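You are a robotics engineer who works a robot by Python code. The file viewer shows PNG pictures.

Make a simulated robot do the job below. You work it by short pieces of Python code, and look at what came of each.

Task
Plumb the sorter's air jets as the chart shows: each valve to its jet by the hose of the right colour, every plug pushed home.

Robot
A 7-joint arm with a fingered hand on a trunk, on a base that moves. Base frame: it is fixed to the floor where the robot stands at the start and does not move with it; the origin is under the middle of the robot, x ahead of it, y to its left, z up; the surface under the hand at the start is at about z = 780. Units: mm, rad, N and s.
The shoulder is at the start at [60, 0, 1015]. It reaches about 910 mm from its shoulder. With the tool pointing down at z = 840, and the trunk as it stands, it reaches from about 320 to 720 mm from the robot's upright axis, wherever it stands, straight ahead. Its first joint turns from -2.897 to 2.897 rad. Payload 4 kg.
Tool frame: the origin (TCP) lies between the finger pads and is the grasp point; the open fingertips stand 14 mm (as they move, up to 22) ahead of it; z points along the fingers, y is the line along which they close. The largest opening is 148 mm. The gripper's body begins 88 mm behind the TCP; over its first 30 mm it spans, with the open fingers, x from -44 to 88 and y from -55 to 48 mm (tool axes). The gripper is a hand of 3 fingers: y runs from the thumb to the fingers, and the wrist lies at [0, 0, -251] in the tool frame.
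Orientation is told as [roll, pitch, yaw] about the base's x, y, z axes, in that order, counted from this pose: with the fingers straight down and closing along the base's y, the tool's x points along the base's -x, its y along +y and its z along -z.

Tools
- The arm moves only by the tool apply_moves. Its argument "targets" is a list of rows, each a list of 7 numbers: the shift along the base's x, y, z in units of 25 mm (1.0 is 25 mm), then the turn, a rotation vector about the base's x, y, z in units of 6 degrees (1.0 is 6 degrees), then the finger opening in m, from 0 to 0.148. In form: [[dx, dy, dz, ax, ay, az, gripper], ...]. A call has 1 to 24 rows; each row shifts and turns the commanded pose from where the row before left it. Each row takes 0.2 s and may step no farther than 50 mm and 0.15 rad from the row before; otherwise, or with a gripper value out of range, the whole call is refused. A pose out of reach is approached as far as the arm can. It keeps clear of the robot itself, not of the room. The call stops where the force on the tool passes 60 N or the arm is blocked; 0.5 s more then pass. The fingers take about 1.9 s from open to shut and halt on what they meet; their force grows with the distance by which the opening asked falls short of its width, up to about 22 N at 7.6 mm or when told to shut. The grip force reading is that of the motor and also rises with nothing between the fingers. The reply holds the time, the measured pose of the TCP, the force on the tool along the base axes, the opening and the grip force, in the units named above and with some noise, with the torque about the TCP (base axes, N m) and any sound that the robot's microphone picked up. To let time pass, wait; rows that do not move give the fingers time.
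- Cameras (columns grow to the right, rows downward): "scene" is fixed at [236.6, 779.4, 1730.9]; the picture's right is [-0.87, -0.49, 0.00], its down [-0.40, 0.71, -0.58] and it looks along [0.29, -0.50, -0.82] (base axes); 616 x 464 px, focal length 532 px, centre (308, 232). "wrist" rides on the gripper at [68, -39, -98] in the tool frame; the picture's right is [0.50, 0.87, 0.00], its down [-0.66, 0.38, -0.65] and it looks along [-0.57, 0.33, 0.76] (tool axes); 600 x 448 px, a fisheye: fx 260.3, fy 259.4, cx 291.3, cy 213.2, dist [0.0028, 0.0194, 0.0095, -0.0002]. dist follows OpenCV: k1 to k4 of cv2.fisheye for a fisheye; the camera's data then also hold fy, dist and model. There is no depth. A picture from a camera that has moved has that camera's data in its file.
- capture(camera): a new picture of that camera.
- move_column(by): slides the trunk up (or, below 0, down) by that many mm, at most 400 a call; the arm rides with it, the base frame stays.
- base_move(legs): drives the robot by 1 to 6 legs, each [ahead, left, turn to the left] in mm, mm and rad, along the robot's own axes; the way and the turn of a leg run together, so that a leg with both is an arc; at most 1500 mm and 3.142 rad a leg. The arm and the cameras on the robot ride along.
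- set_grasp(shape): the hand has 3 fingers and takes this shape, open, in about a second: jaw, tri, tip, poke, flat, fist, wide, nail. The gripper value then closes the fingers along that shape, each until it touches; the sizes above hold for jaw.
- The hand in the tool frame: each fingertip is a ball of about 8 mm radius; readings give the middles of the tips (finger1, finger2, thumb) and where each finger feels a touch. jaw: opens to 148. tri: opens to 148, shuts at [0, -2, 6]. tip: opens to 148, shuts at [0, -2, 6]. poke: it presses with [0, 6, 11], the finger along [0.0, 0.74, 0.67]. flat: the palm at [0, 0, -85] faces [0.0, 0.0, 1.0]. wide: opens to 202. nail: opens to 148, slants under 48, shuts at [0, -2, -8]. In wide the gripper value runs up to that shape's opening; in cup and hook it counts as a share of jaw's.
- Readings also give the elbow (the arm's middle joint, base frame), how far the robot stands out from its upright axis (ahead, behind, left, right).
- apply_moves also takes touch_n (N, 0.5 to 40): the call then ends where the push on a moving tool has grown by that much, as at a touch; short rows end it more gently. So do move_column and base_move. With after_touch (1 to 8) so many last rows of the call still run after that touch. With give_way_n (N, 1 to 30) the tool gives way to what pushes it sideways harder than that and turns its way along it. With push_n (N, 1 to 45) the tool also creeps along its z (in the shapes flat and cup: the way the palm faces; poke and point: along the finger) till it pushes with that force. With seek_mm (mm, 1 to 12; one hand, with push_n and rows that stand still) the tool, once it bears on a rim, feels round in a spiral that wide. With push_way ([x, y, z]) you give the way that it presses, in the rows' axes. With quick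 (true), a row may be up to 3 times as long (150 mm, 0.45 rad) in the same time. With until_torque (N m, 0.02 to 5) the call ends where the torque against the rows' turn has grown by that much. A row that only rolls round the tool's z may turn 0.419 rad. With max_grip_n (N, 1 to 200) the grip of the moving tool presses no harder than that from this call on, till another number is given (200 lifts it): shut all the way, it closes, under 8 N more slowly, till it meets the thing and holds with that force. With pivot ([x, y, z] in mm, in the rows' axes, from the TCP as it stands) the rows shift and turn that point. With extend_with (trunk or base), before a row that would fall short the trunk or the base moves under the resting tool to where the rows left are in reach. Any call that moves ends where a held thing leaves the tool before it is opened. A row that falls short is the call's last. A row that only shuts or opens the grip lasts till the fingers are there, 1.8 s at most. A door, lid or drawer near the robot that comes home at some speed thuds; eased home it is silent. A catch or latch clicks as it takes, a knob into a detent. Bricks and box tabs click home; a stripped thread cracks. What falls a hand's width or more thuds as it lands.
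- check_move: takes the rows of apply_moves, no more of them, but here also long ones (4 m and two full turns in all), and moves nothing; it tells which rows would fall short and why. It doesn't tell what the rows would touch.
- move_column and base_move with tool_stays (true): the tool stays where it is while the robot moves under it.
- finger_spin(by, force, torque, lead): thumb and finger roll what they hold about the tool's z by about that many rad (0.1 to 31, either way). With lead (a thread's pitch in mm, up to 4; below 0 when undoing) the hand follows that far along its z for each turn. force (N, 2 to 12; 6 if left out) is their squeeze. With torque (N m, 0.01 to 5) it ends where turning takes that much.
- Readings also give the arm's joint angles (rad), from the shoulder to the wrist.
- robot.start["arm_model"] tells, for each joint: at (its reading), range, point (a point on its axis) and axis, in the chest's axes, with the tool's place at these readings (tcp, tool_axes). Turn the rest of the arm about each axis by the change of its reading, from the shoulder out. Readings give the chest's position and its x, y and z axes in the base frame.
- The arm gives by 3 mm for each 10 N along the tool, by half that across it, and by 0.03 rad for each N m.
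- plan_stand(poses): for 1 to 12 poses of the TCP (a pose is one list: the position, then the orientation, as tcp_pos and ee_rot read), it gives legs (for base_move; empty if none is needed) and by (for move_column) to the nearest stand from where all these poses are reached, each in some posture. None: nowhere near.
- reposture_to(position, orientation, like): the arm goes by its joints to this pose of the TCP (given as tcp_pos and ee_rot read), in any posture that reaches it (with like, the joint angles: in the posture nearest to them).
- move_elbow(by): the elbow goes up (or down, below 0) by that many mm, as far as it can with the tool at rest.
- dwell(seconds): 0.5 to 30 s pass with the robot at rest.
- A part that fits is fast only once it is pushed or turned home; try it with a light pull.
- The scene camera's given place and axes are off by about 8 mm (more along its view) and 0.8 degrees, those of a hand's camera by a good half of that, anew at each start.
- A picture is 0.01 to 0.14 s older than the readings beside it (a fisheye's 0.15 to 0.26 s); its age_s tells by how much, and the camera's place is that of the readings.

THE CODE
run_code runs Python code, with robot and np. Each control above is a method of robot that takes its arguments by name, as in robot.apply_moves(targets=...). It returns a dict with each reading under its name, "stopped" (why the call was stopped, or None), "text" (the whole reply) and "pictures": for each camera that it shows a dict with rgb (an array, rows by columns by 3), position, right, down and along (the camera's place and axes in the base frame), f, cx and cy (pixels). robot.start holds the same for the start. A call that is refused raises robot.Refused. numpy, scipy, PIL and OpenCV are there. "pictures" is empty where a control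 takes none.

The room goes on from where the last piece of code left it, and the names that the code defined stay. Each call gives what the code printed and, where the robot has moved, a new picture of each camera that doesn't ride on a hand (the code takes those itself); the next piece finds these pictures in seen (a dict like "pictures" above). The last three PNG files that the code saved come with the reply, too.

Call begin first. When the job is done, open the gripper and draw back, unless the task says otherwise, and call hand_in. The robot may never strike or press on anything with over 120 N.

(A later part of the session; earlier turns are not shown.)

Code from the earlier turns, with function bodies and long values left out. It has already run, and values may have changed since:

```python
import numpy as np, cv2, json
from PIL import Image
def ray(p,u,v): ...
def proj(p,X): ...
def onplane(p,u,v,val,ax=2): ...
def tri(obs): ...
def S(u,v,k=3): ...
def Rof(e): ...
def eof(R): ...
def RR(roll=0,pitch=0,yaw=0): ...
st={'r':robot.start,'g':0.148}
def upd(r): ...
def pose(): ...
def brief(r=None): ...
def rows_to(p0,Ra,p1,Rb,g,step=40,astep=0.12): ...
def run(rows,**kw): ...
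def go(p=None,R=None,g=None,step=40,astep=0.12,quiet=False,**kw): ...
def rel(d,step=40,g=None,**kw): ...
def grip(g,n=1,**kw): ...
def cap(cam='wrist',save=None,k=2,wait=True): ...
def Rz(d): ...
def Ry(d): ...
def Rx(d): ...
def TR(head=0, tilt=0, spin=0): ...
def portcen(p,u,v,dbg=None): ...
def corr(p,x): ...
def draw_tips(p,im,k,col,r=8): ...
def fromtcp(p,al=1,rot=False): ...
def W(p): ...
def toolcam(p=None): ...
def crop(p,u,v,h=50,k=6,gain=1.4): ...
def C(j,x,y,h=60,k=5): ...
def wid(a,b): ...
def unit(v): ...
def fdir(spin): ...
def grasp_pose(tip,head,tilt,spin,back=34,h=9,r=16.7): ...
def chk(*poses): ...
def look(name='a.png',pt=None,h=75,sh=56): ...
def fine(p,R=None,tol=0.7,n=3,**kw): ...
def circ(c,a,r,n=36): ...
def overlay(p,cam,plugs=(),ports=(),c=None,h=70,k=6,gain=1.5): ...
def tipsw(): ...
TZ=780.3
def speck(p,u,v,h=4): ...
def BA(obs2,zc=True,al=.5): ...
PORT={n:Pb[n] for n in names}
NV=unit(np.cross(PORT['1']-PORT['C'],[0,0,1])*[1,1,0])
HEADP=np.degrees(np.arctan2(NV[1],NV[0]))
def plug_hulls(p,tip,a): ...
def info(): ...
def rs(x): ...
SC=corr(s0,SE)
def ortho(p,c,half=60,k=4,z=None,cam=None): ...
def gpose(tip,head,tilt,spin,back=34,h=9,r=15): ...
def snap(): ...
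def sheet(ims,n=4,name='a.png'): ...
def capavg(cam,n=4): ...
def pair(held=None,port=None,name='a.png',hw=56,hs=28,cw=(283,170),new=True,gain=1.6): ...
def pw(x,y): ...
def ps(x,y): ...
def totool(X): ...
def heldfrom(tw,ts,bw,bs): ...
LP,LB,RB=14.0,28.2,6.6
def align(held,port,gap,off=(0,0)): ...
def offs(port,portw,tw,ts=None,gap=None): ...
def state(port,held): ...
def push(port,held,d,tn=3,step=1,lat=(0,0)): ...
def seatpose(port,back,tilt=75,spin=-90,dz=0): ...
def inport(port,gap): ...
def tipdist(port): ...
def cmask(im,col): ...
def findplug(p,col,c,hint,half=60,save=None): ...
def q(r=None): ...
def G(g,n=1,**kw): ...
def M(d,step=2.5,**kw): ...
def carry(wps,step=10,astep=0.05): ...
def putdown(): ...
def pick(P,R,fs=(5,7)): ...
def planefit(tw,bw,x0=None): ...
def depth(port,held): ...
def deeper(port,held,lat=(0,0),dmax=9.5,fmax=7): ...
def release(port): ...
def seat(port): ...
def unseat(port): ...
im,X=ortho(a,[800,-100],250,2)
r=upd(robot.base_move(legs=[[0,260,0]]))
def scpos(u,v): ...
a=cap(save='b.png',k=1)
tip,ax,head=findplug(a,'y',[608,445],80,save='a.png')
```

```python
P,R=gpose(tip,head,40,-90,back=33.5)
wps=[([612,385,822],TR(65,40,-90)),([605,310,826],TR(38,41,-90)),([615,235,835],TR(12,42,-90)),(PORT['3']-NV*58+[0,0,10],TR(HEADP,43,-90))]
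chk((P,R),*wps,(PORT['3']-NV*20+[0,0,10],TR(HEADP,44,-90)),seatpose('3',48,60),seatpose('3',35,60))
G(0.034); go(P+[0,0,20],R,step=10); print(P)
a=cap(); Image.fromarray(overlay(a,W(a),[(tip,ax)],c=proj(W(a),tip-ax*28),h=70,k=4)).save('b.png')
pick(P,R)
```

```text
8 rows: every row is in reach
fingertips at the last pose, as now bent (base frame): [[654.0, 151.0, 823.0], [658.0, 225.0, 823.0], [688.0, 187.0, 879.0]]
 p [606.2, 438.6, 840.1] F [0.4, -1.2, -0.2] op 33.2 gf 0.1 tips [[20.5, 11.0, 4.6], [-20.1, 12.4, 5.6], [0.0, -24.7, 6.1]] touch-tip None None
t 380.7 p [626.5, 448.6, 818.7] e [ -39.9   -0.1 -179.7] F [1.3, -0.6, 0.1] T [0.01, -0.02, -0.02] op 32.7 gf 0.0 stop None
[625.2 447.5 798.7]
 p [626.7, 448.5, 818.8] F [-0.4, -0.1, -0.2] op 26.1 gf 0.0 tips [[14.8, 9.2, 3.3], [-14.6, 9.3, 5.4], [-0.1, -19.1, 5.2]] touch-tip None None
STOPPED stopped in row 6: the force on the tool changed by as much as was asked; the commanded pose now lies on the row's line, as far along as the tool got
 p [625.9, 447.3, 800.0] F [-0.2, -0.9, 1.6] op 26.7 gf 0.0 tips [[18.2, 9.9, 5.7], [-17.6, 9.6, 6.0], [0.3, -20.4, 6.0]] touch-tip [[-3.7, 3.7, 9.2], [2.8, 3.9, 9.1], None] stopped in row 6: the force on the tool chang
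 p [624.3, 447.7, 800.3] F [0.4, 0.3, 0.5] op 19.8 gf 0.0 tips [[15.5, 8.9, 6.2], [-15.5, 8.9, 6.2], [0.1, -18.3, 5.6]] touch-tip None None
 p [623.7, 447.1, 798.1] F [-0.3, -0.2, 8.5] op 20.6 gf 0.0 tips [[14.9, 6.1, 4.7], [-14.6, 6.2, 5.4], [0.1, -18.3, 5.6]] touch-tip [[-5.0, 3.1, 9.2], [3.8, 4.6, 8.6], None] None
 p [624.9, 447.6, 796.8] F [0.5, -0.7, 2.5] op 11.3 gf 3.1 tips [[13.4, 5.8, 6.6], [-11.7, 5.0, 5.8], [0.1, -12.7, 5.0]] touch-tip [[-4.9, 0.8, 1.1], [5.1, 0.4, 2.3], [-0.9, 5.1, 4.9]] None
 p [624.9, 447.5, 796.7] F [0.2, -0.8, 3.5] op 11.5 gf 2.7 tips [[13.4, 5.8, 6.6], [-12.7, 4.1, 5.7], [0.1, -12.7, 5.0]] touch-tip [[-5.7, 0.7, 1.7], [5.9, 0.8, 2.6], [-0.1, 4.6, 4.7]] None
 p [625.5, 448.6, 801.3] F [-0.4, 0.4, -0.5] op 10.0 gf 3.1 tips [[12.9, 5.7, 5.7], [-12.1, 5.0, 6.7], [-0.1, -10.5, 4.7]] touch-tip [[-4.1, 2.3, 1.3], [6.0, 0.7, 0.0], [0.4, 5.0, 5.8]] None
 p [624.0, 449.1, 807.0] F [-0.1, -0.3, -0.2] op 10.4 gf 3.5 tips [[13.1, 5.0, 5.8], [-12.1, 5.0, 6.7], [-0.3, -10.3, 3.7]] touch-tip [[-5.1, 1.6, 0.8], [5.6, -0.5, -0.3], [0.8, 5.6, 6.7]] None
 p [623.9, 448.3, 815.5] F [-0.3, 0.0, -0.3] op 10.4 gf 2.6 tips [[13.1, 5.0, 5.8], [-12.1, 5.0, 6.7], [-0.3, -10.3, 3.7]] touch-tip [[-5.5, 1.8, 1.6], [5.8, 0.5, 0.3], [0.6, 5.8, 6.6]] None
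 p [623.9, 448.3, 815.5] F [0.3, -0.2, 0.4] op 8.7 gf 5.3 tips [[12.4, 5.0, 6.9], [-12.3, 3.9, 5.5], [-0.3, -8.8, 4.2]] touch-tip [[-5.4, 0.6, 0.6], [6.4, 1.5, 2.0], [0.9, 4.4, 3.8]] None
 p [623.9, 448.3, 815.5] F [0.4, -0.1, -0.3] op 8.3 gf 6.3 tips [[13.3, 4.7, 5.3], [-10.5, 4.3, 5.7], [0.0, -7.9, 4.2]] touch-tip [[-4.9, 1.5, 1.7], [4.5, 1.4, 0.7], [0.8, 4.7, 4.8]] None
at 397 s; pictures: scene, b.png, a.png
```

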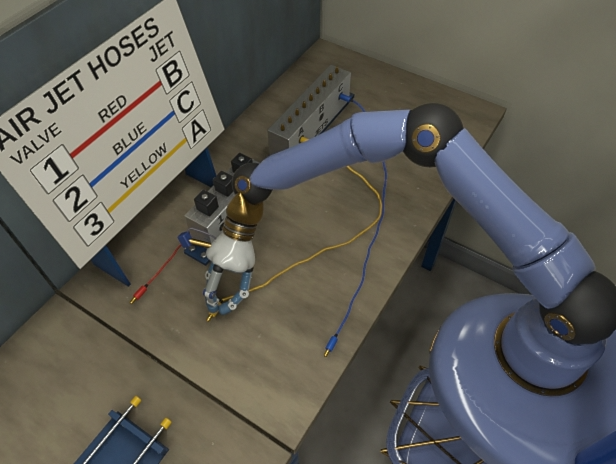

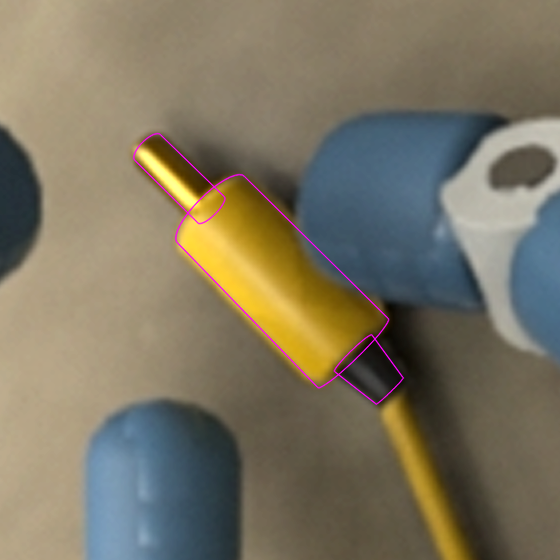

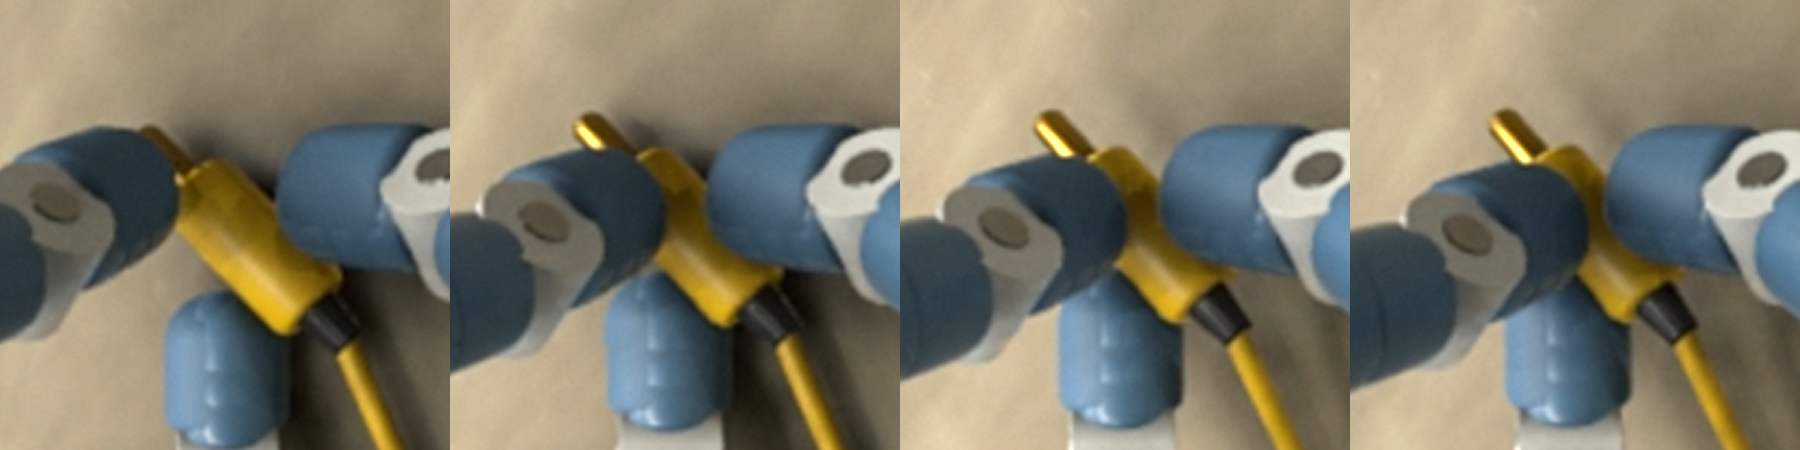

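```python
ok=carry(wps); print(st['r']['joint angles'],st['r']['elbow'])
pair(None,'3',cw=(285,170),hw=64)
```

```text
p [611.7, 385.7, 821.1] F [-0.6, -0.4, -1.0] op 8.4 gf 6.9 tips [[13.3, 4.7, 5.3], [-10.5, 4.3, 5.7], [0.0, -7.9, 4.2]] touch-tip [[-5.5, 1.4, 1.0], [3.8, 0.6, 1.3], [0.9, 5.0, 3.3]] None
 p [603.6, 309.7, 827.1] F [0.0, 0.1, -0.1] op 8.5 gf 7.4 tips [[13.3, 4.7, 5.3], [-10.8, 2.8, 6.5], [-0.2, -7.1, 2.5]] touch-tip [[-6.1, 0.8, 2.0], [4.8, 2.1, 0.4], [0.1, 4.4, 5.3]] None
 p [617.1, 233.8, 832.2] F [0.9, 0.0, 0.6] op 9.1 gf 6.5 tips [[13.3, 4.7, 5.3], [-10.9, 3.8, 6.0], [-0.2, -7.1, 2.5]] touch-tip [[-5.8, 1.1, 1.7], [4.5, 1.5, 0.9], [0.4, 5.4, 5.2]] None
 p [641.9, 188.1, 855.7] F [-0.1, 0.1, -0.2] op 7.8 gf 7.0 tips [[13.3, 4.7, 5.3], [-10.9, 3.8, 6.0], [0.4, -6.1, 3.7]] touch-tip [[-6.0, 1.9, 2.4], [5.3, 2.7, 2.0], [-0.4, 4.4, 4.4]] None
[0.661, 0.635, 0.628, 2.007, 0.888, -0.269, 1.97] [249.4, 139.2, 1269.9]
at 407 s; pictures: scene, a.png
```

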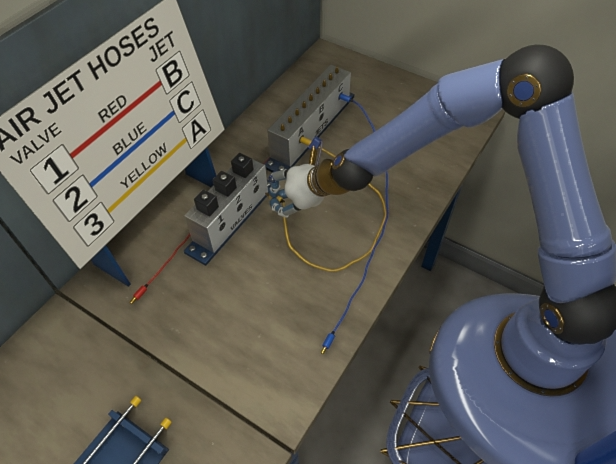

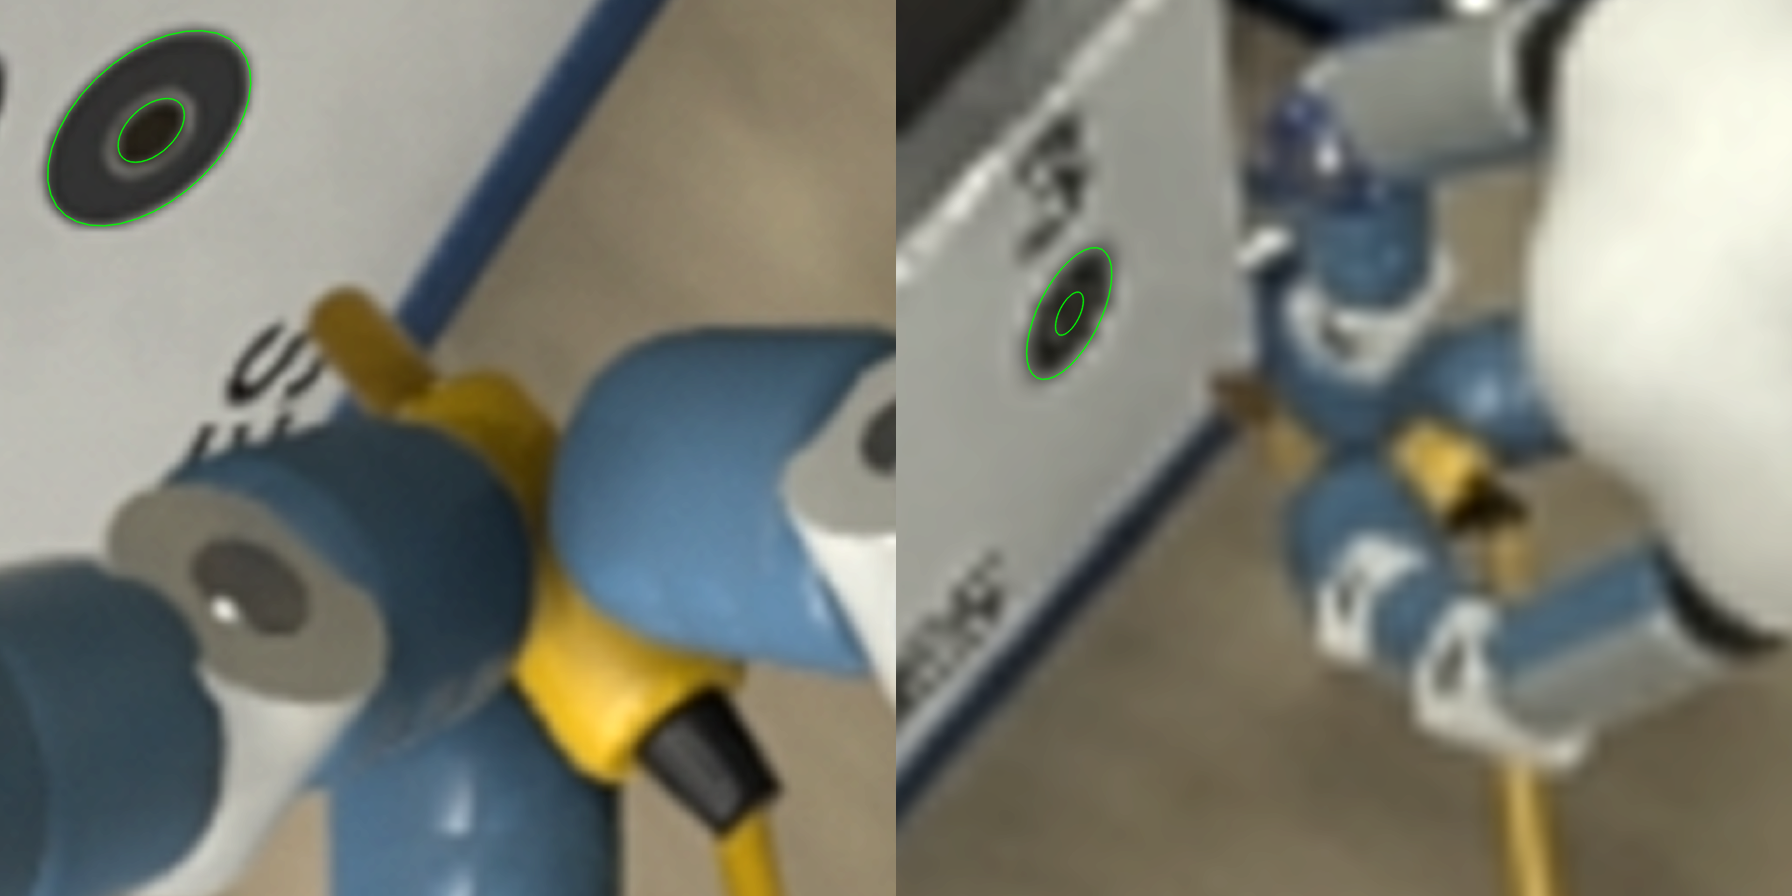

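```python
held=heldfrom((333,306),(1215,380),(750,810),(1505,522))
P,R=align(held,'3',16); go(P,R,step=4,astep=0.03)
P,R=align(held,'3',7); go(P,R,step=2,touch_n=3); q(); state('3',held)
pair(held,'3',cw=(285,170),hw=64)
```

```text
tip [675.5 184.7 842.7] [array([-0.4, -0.3]), array([0.1, 0. ])] boot [626.9 188.7 845.7] [array([-1. , -0.5]), array([0.2, 0.1])] len 48.90098728840052
tool tip [  1.9 -16.   32.6] boot [ 0.5 17.7 -2.9] axis [0.028, -0.688, 0.725] head -4.7 elev -3.5
t 407.7 p [648.3, 188.2, 854.3] e [-46.9   0.2  88.3] F [0.2, -0.7, 0.3] T [0.0, -0.01, -0.02] op 7.4 gf 6.8 stop None
STOPPED stopped in row 5: the held thing left the tool; the commanded pose is now the measured one
t 409.2 p [657.2, 187.4, 851.7] e [-46.7   0.5  88.3] F [-0.6, 0.0, -0.4] T [0.02, -0.01, -0.01] op 6.9 gf 7.2 stop stopped in row 5: the held thing left the tool; the commanded pose is now the measured one
 p [657.2, 187.4, 851.7] F [-0.6, 0.0, -0.4] op 6.9 gf 7.2 tips [[6.7, 3.1, 3.9], [-7.1, 4.1, 4.5], [0.0, -6.9, 3.2]] touch-tip None stopped in row 5: the held thing left the too
tip(in,left,up) [-7.7 -0.2 -1.6] F [-0.6 -0.  -0.4] op 6.9 touch None | stopped in row 5: the held thing left the tool; the commanded pose is now the measured one []
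at 410 s; pictures: scene, a.png
```

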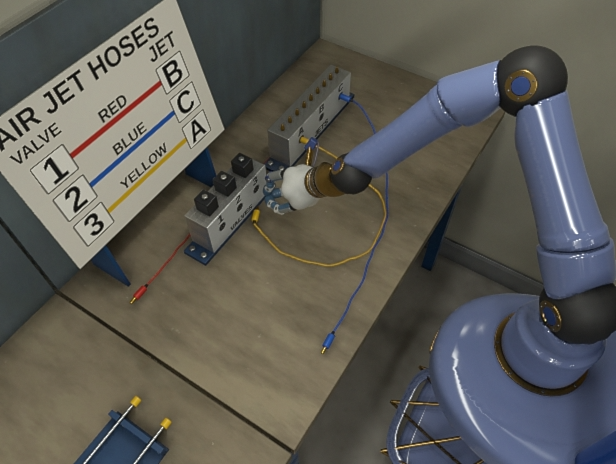

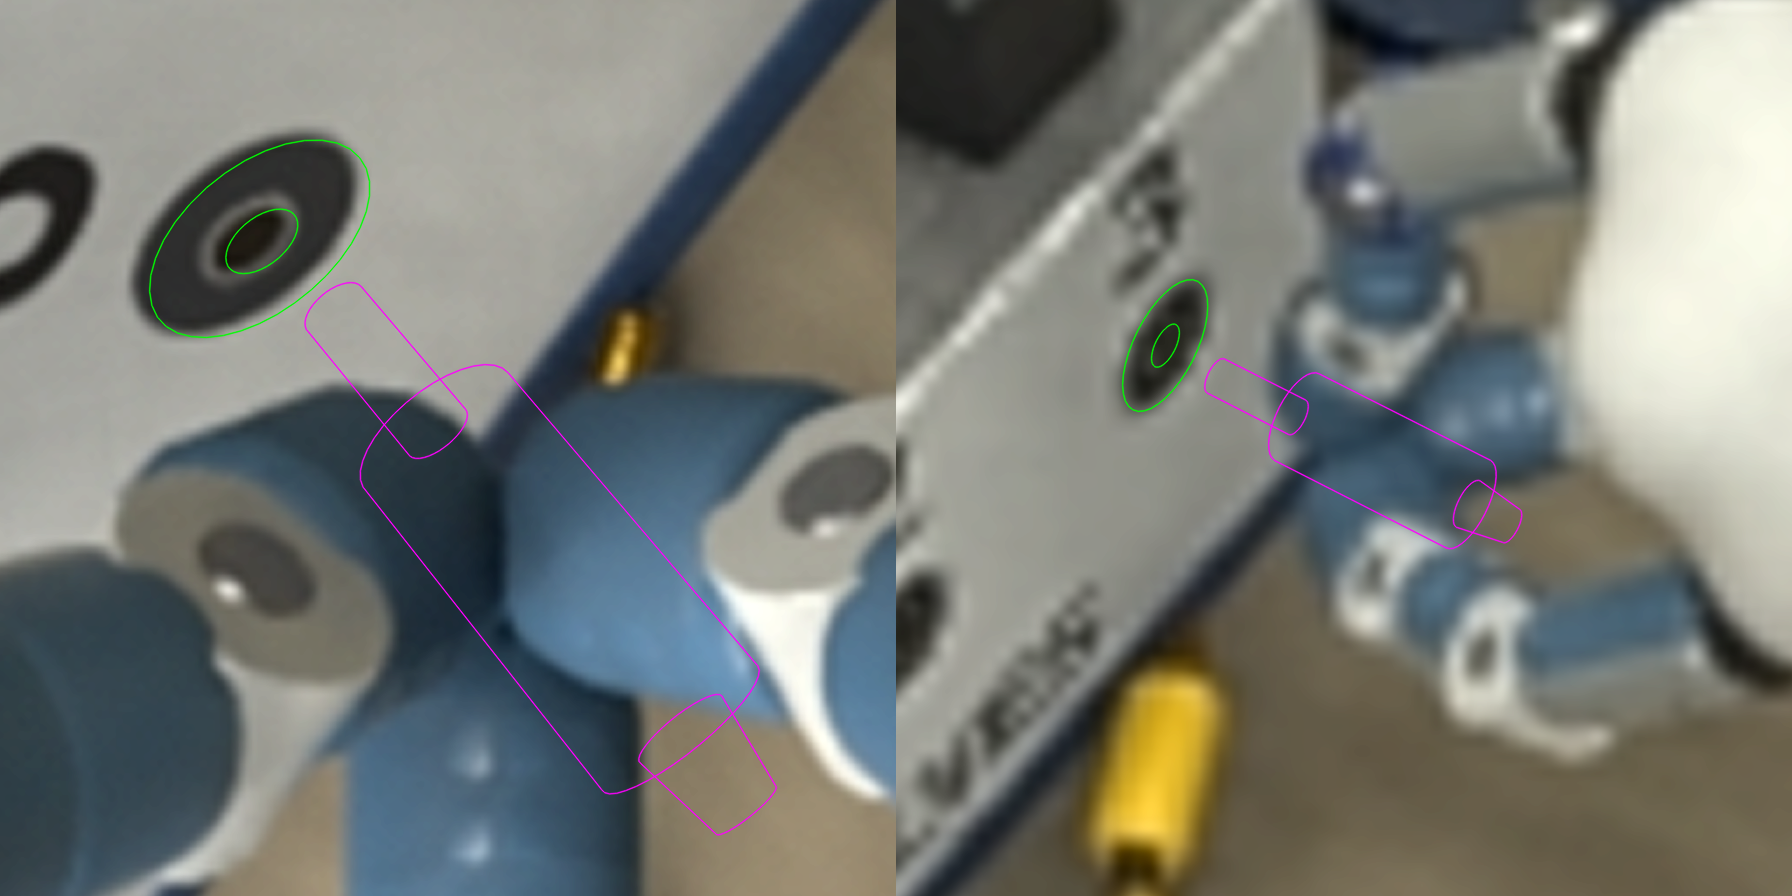

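```python
M(-NV*25,step=8); G(0.06); go([625,205,845],TR(-20,35,-90),quiet=True); print(st['r']['joint angles'],st['r']['stopped'])
a=cap(save='b.png',k=1); tip,ax,head=findplug(a,'y',[670,205],-60,save='a.png')
print('tip before face',(PORT['3']-tip)@NV,'rear',(PORT['3']-tip+ax*49)@NV)
```

```text
p [632.8, 190.8, 851.5] F [-0.7, -0.2, 0.7] op 0.0 gf 6.6 tips [[6.2, 3.5, 5.8], [-6.2, 3.0, 6.7], [0.0, -7.1, 5.8]] touch-tip None None
 p [633.0, 190.8, 851.4] F [-0.1, -0.5, -0.8] op 58.7 gf 0.0 tips [[33.7, 18.8, 5.7], [-32.3, 19.5, 5.8], [0.3, -39.5, 5.8]] touch-tip None None
[0.433, 0.6, 0.517, 1.953, 1.611, -0.433, 1.649] None
plug tip [699.8 190.1 786.9] head -68.6 edge off 0.65
tip before face 0.02673747495161935 rear 20.489432283419166
at 414 s; pictures: scene, b.png, a.png
```

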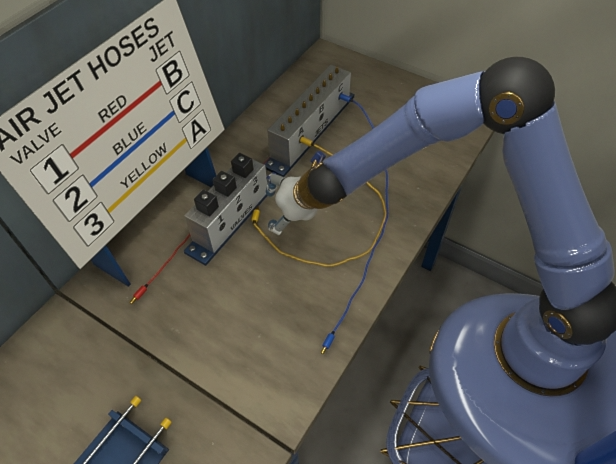

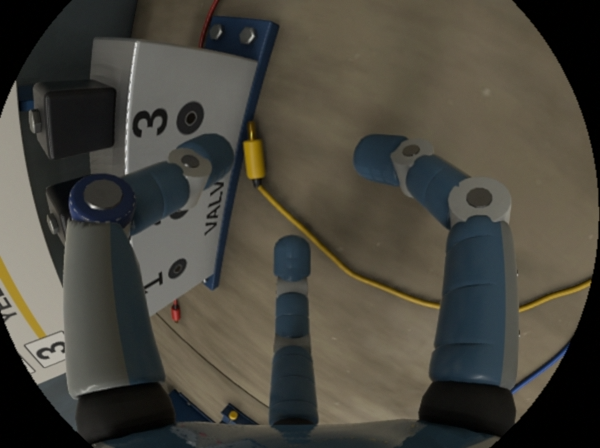

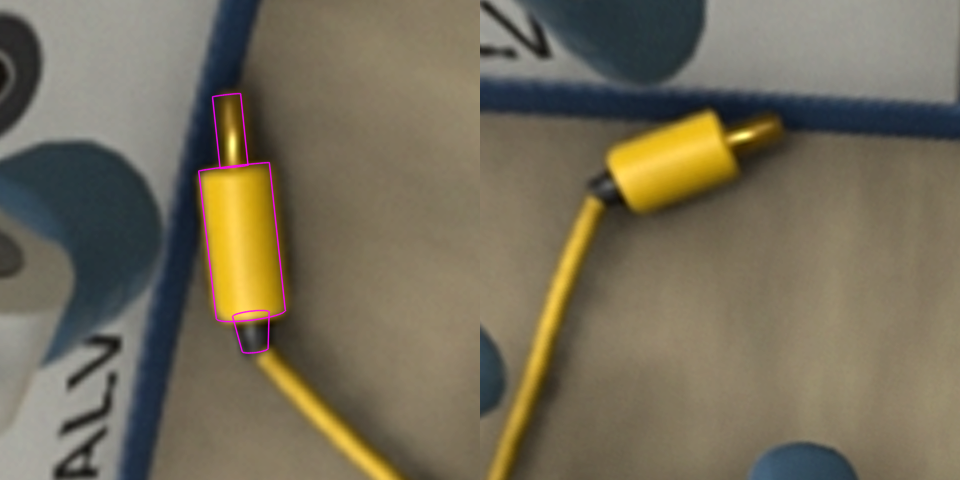

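```python
Ph,Rh=gpose([645,248.7,0],-20,30,-90,back=0,r=8)
G(0.022); go(Ph+[0,0,30],Rh,step=10,quiet=True); go(Ph+[0,0,9],Rh,step=5,quiet=True); M([0,0,-14],step=1.5,touch_n=2.5)
ims=[snap()]
G(0.010,n=2); G(0.010,n=4,push_n=4,push_way=[0,0,-1]); G(0.0,max_grip_n=10); G(0.0,n=2); ims.append(snap())
M([0,0,3]); ims.append(snap())
M([-25,5,0],step=5); ims.append(snap()); sheet(ims)
```

```text
p [623.9, 205.0, 846.3] F [0.1, -0.2, -0.5] op 22.0 gf 0.1 tips [[15.8, 9.1, 4.5], [-15.2, 8.8, 5.5], [-0.4, -18.1, 5.8]] touch-tip None None
STOPPED stopped in row 8: the force on the tool changed by as much as was asked; the commanded pose now lies on the row's line, as far along as the tool got
 p [645.3, 249.8, 799.0] F [0.2, -0.3, 0.5] op 22.1 gf 0.0 tips [[15.7, 9.1, 6.1], [-17.0, 8.8, 5.8], [-0.3, -19.3, 7.0]] touch-tip [[-3.0, 3.3, 8.2], None, None] stopped in row 8: the force on the tool chang
 p [645.4, 249.8, 798.7] F [0.4, 0.2, 0.7] op 10.5 gf 0.0 tips [[10.2, 6.0, 6.1], [-11.8, 6.4, 5.2], [0.5, -12.5, 5.0]] touch-tip None None
 p [644.8, 250.2, 796.8] F [-0.3, -0.4, 2.9] op 9.6 gf 0.0 tips [[11.0, 6.4, 3.5], [-9.7, 5.1, 5.4], [0.5, -12.5, 5.0]] touch-tip [[-3.6, 2.7, 10.1], [3.3, 3.7, 9.5], None] None
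 p [645.7, 252.4, 799.7] F [-2.0, 1.1, 7.0] op 0.1 gf 4.0 tips [[6.6, 3.3, 8.1], [-6.3, 2.2, 7.8], [0.2, -6.2, 8.0]] touch-tip [[-3.2, 0.1, 4.9], [3.5, 1.2, 6.1], None] None
 p [645.9, 252.5, 799.4] F [-1.8, 1.8, 5.3] op 0.1 gf 9.8 tips [[4.9, 2.8, 8.8], [-5.5, 2.1, 7.4], [0.1, -5.2, 8.0]] touch-tip None None
 p [646.1, 249.8, 799.7] F [0.1, -0.3, -0.1] op 0.1 gf 10.1 tips [[4.9, 2.8, 8.8], [-5.8, 3.0, 7.6], [0.7, -4.7, 6.6]] touch-tip None None
 p [619.6, 253.7, 799.2] F [0.2, -1.0, 0.2] op 0.1 gf 9.8 tips [[4.9, 2.8, 8.8], [-5.8, 3.0, 7.6], [0.7, -4.7, 6.6]] touch-tip None None
at 428 s; pictures: scene, a.png
```

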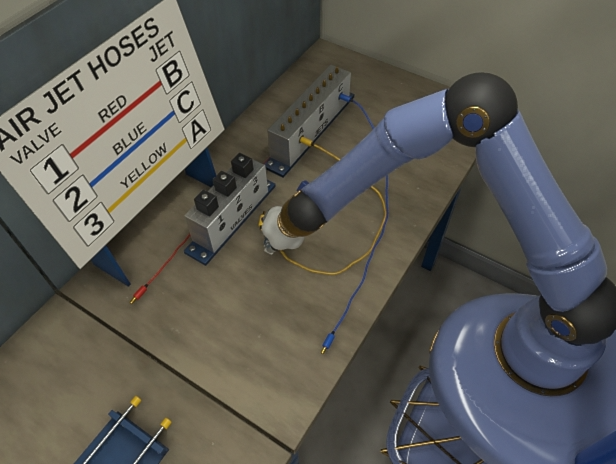

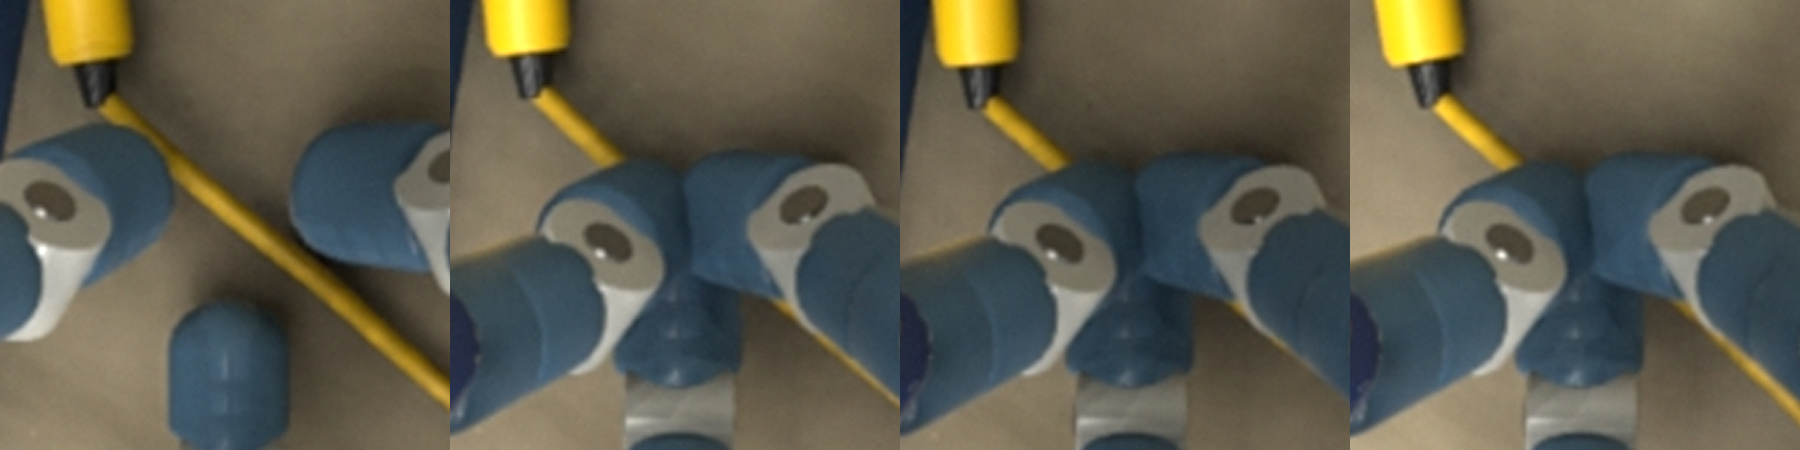

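```python
M([-55,-12,0],step=6); M([0,0,3]); G(0.024,n=2); M([0,0,25],step=8); G(0.06)
go([605,200,840],TR(-30,35,-90),quiet=True)
a=cap(save='b.png',k=1); tip,ax,head=findplug(a,'y',[612,210],-50,save='a.png')
```

```text
p [565.0, 243.3, 798.2] F [-0.2, -0.7, 0.1] op 0.1 gf 10.0 tips [[4.9, 2.8, 8.8], [-5.8, 3.0, 7.6], [0.7, -4.7, 6.6]] touch-tip None None
 p [565.5, 242.2, 801.6] F [0.6, 0.6, 0.4] op 0.1 gf 10.3 tips [[4.9, 2.8, 8.8], [-5.8, 3.0, 7.6], [0.7, -4.7, 6.6]] touch-tip None None
 p [565.5, 242.2, 801.6] F [0.7, 0.5, 1.0] op 24.6 gf 0.1 tips [[18.2, 10.0, 5.8], [-18.2, 9.6, 5.9], [-0.1, -19.6, 5.5]] touch-tip None None
 p [566.1, 243.5, 826.3] F [-0.8, 0.4, 0.0] op 24.5 gf 0.1 tips [[18.2, 10.0, 5.8], [-18.2, 9.6, 5.9], [-0.1, -19.6, 5.5]] touch-tip None None
 p [566.4, 243.5, 826.1] F [-0.7, 0.7, -0.1] op 59.5 gf 0.2 tips [[32.5, 18.9, 6.1], [-32.4, 19.1, 5.7], [0.1, -38.0, 6.0]] touch-tip None None
Traceback (most recent call last):
  File "code69", line 4, in <module>
    a=cap(save='b.png',k=1); tip,ax,head=findplug(a,'y',[612,210],-50,save='a.png')
                                         ~~~~~~~~^^^^^^^^^^^^^^^^^^^^^^^^^^^^^^^^^^
  File "code43", line 9, in findplug
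    t,aa,hd=_fp(p,col,c,half,None)
            ~~~^^^^^^^^^^^^^^^^^^^
  File "code25", line 6, in findplug
    nl,lab,stt,cen=cv2.connectedComponentsWithStats(mo); j=1+np.argmax(stt[1:,4])
                                                             ~~~~~~~~~^^^^^^^^^^^
ValueError: attempt to get argmax of an empty sequence
at 436 s; pictures: scene, b.png
```

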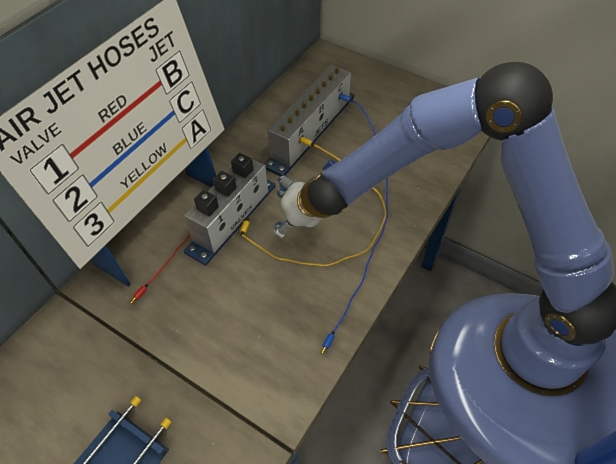

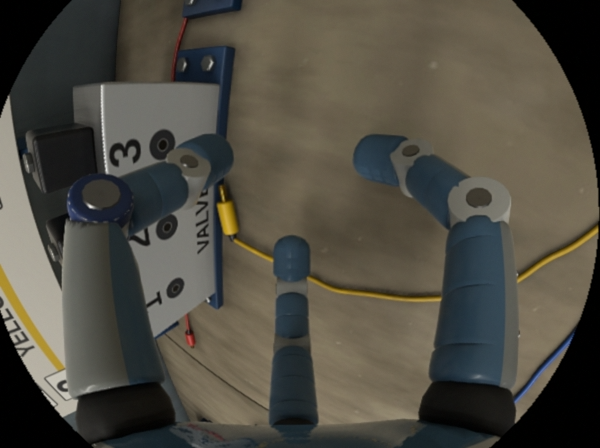

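```python
go([640,262,845],TR(-10,32,-90),quiet=True)
a=cap(save='b.png',k=1); tip,ax,head=findplug(a,'y',[670,265],-65,save='a.png')
def hosepts(p,col,boot,ds=(15,25,40,60)):
    im,X=ortho(p,boot,70,3,z=TZ+3); m=cmask(im,col); Q=X[m]; 
    back=(Q-boot)@(-ax)>-3; Q=Q[back|(np.linalg.norm(np.cross(Q-boot,ax),axis=1)>11)]
    d=np.linalg.norm((Q-boot)[:,:2],axis=1); return [np.median(Q[np.abs(d-x)<2],0) for x in ds]
hp=hosepts(a,'y',tip-ax*49); print(hp)
```

```text
plug tip [699.7 225.1 786.9] head -74.8 edge off 0.66
[array([672.7, 275.2, 783.3]), array([662.7, 276.6, 783.3]), array([647.3, 278.2, 783.3]), array([627.3, 279.9, 783.3])]
at 438 s; pictures: scene, b.png, a.png
```

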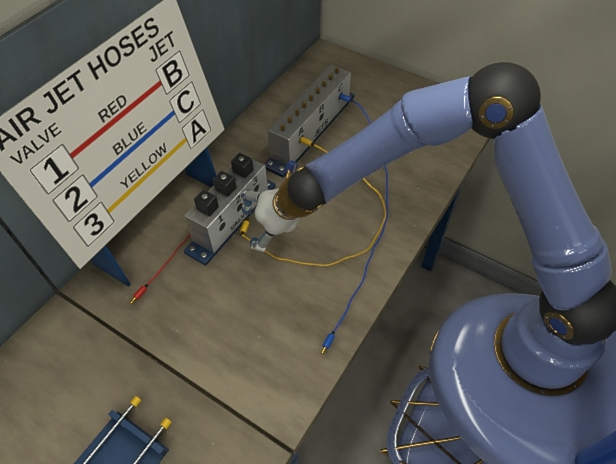

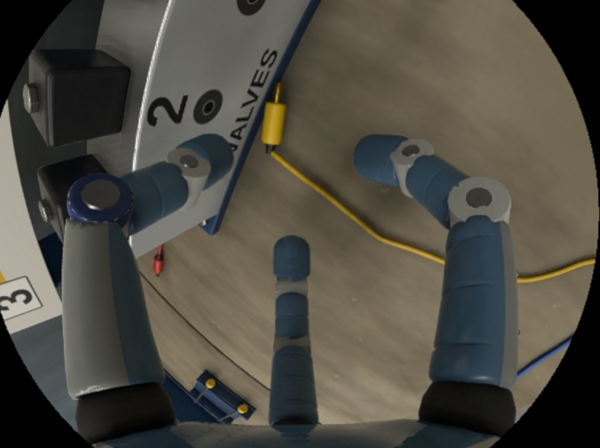

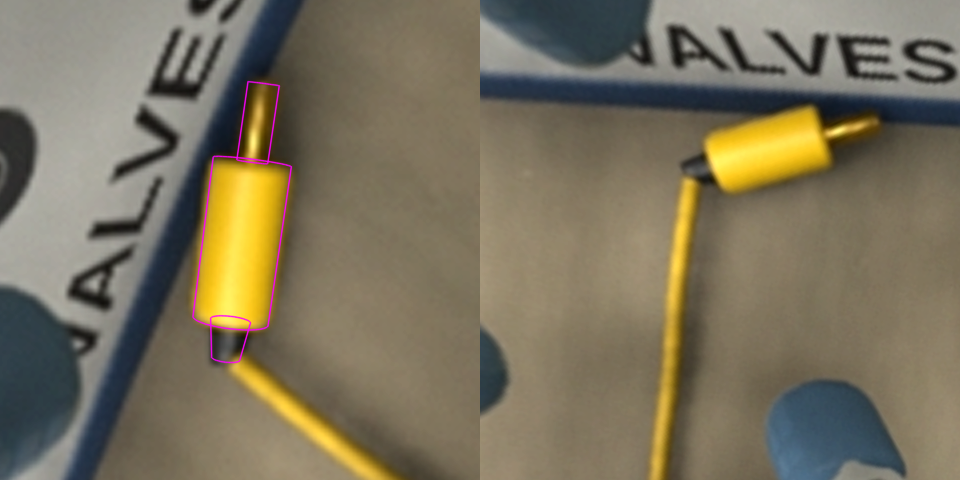

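```python
def nip(pt,hd,tilt=30):
    Ph,Rh=gpose(pt,hd,tilt,-90,back=0,r=8)
    G(0.020); go(Ph+[0,0,30],Rh,step=10,quiet=True); go(Ph+[0,0,9],Rh,step=5,quiet=True); M([0,0,-14],step=1.5,touch_n=2.5)
    ims=[snap()]
    G(0.010,n=2); G(0.010,n=4,push_n=4,push_way=[0,0,-1]); G(0.0,max_grip_n=10); G(0.0,n=2); ims.append(snap())
    M([0,0,4]); return ims
ims=nip([660,277,0],-6)
M([-30,10,0],step=5); ims.append(snap())
M([0,0,50],step=5); ims.append(snap()); sheet(ims,name='b.png'); a,b=look()
```

```text
p [639.0, 261.2, 847.7] F [-0.1, 0.4, -0.4] op 20.0 gf 0.1 tips [[13.4, 8.5, 5.7], [-13.0, 6.7, 4.5], [-0.2, -16.6, 5.1]] touch-tip None None
STOPPED stopped in row 7: the force on the tool changed by as much as was asked; the commanded pose now lies on the row's line, as far along as the tool got
 p [659.6, 276.7, 799.3] F [-0.4, -0.2, 1.0] op 21.0 gf 0.1 tips [[15.9, 8.9, 5.2], [-16.0, 9.1, 4.8], [0.4, -17.8, 6.0]] touch-tip [[-4.0, 2.9, 9.6], None, None] stopped in row 7: the force on the tool chang
 p [661.5, 277.2, 799.6] F [0.0, -0.4, -0.2] op 10.7 gf 0.1 tips [[11.6, 5.4, 5.8], [-11.5, 5.7, 5.4], [-0.9, -12.8, 5.0]] touch-tip None None
 p [660.7, 275.9, 795.4] F [-0.3, -0.7, 3.9] op 10.9 gf 0.0 tips [[11.2, 5.5, 5.8], [-11.5, 5.7, 5.4], [-0.9, -12.8, 5.0]] touch-tip [[-4.4, 2.1, 9.7], [4.1, 3.0, 9.0], None] None
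 p [659.8, 275.7, 798.4] F [-0.3, 0.1, 5.5] op 0.0 gf 10.1 tips [[6.5, 1.3, 7.3], [-6.8, 2.2, 8.0], [0.7, -5.9, 8.0]] touch-tip [[-3.6, 1.5, 7.1], [2.9, 2.2, 6.0], None] None
 p [660.0, 275.3, 797.9] F [-1.0, -0.6, 4.6] op 0.0 gf 10.2 tips [[5.3, 1.9, 8.1], [-6.0, 1.8, 7.6], [0.0, -3.8, 6.9]] touch-tip None None
 p [659.4, 276.5, 798.9] F [0.9, 0.0, 0.5] op 0.0 gf 10.0 tips [[5.6, 1.6, 7.8], [-6.0, 1.8, 7.6], [0.0, -3.8, 6.9]] touch-tip None None
 p [631.9, 287.4, 798.6] F [-0.1, -0.5, -0.7] op 0.0 gf 10.2 tips [[5.6, 1.6, 7.8], [-6.0, 1.8, 7.6], [0.0, -3.8, 6.9]] touch-tip None None
 p [630.2, 286.6, 848.4] F [-0.3, -1.3, 0.0] op 0.0 gf 10.1 tips [[5.6, 1.6, 7.8], [-6.0, 1.8, 7.6], [0.0, -3.8, 6.9]] touch-tip None None
shots 133 134
at 455 s; pictures: scene, b.png, a.png
```

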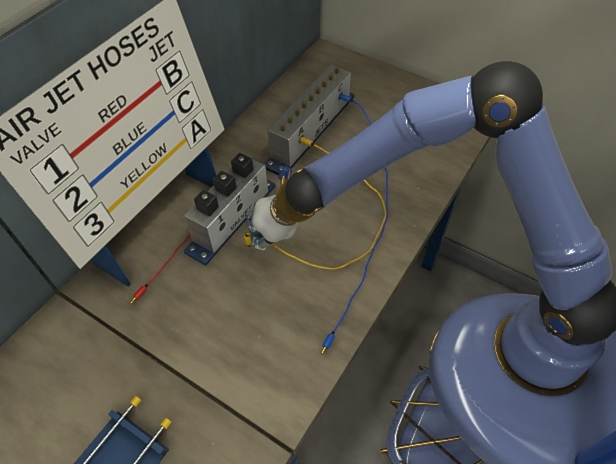

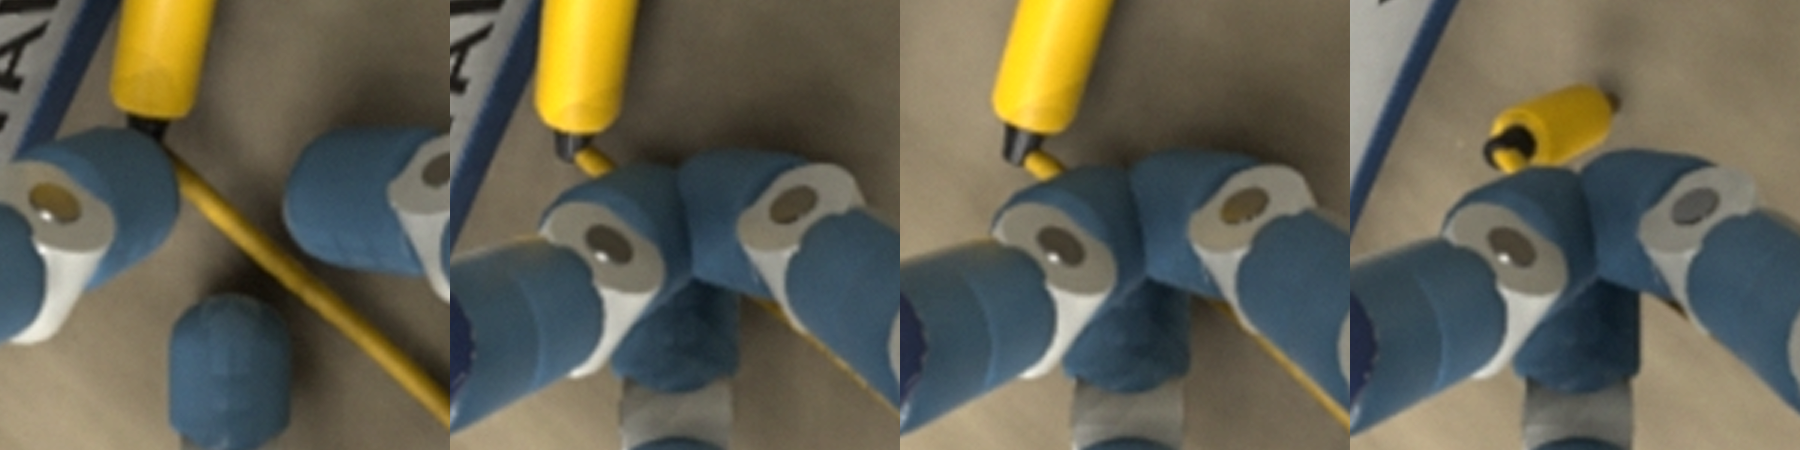

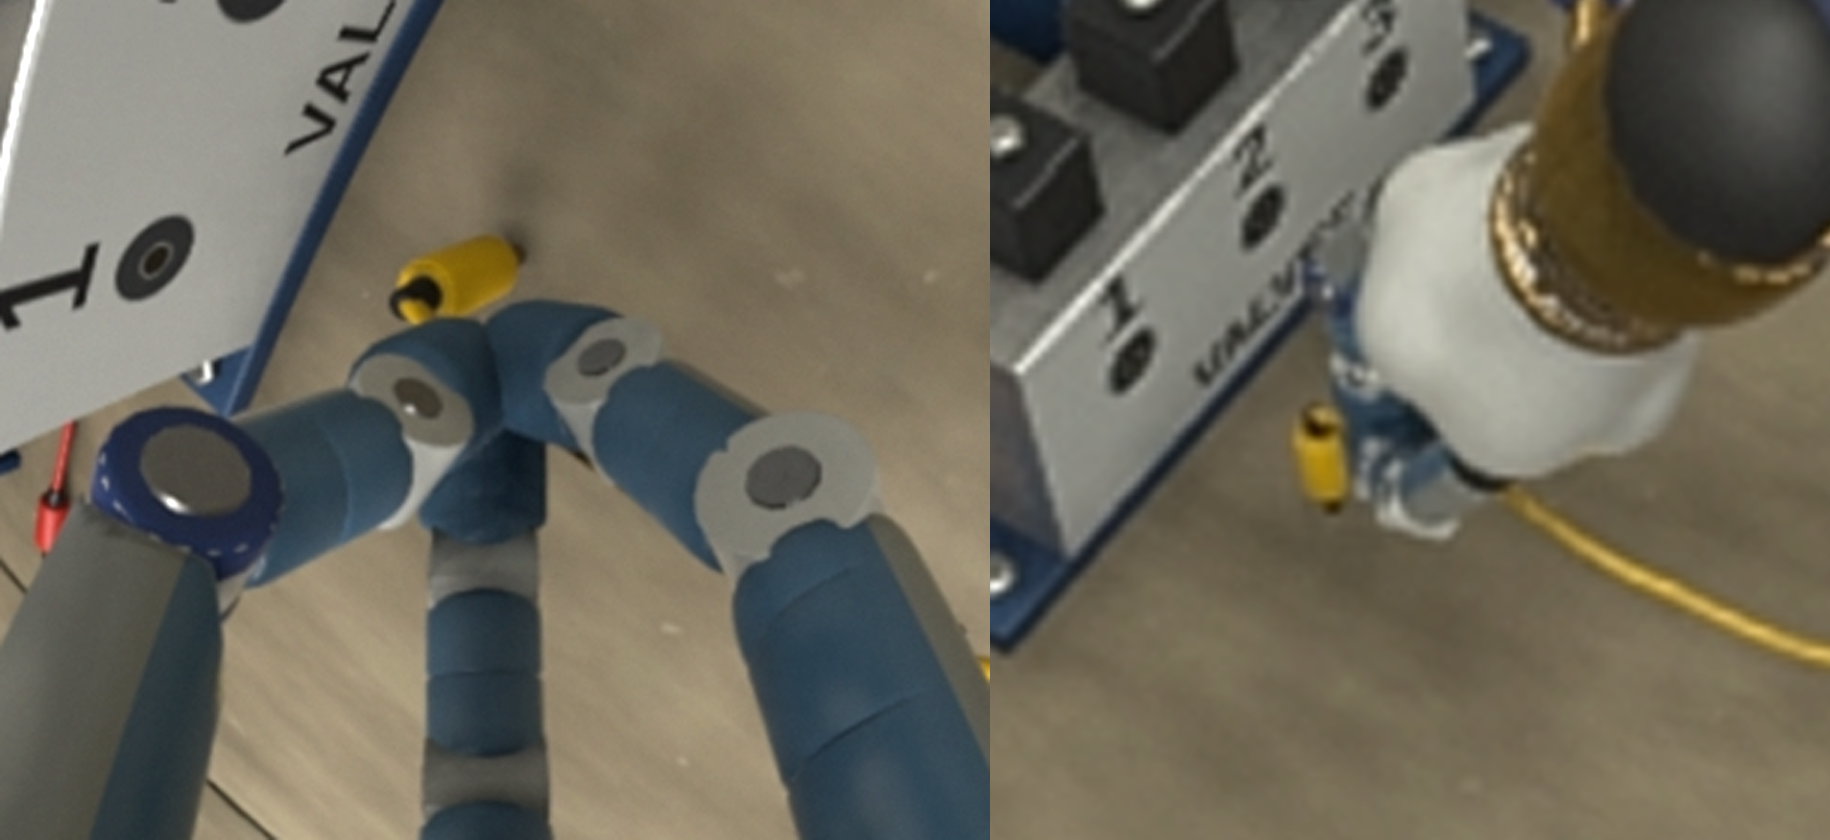

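```python
def laydown(hd,z0=842.5):
    d=Rz(hd)@[1,0,0]; p,R=pose()
    M([0,0,z0-p[2]],step=3); rows=[]; th=np.radians(np.linspace(0,82,15)); L=49
    pts=np.array([-d*L*np.sin(t)+np.array([0,0,L*np.cos(t)]) for t in th])
    for dp in np.diff(pts,axis=0): rows+=rows_to(np.zeros(3),np.eye(3),dp,np.eye(3),st['g'],10)
    run(rows); q()
go([622,340,856],TR(25,30,-90),step=8,astep=0.05); go([615,410,856],TR(55,30,-90),step=8,astep=0.05); upd(robot.dwell(seconds=1.5))
ims=[snap()]; laydown(55); ims.append(snap())
G(0.024,n=2); ims.append(snap()); M([0,0,25],step=8); G(0.06); go(pose()[0]+[10,15,15],TR(55,35,-90),quiet=True)
a=cap(); ims.append(cv2.resize(a['rgb'][:,76:524],(450,450))); sheet(ims,name='b.png')
tip,ax,head=findplug(a,'y',pose()[0][:2]+[10,15],55,save='a.png')
```

```text
t 458.0 p [624.1, 339.1, 857.5] e [-29.9  -0.3 114.9] F [-0.2, -0.6, -1.6] T [0.01, -0.02, 0.04] op 0.0 gf 9.9 stop None
t 460.8 p [613.4, 410.0, 855.2] e [-30.2   0.4 145.1] F [0.7, 0.2, 0.5] T [0.01, -0.01, -0.02] op 0.0 gf 10.3 stop None
 p [614.1, 410.3, 843.5] F [0.0, -0.7, 0.2] op 0.0 gf 10.1 tips [[5.6, 1.6, 7.8], [-6.0, 1.8, 7.6], [0.0, -3.8, 6.9]] touch-tip None None
 p [586.3, 371.3, 801.0] F [0.2, -0.8, 0.2] op 0.0 gf 10.2 tips [[5.6, 1.6, 7.8], [-6.0, 1.8, 7.6], [0.0, -3.8, 6.9]] touch-tip None None
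 p [586.5, 371.4, 801.0] F [-0.4, 0.2, -0.6] op 23.2 gf 0.1 tips [[16.7, 9.9, 6.0], [-17.7, 10.5, 6.0], [0.4, -20.4, 6.1]] touch-tip None None
 p [587.3, 371.8, 826.2] F [0.0, -0.7, -0.1] op 23.0 gf 0.0 tips [[16.7, 9.9, 6.0], [-17.7, 10.5, 6.0], [0.4, -20.4, 6.1]] touch-tip None None
 p [587.4, 371.9, 826.2] F [0.1, -1.1, -0.1] op 58.4 gf 0.0 tips [[32.4, 19.4, 6.5], [-32.9, 18.4, 6.3], [-0.1, -38.0, 5.9]] touch-tip None None
plug tip [622.9 433.7 786.9] head 74.9 edge off -0.05
at 475 s; pictures: scene, b.png, a.png
```

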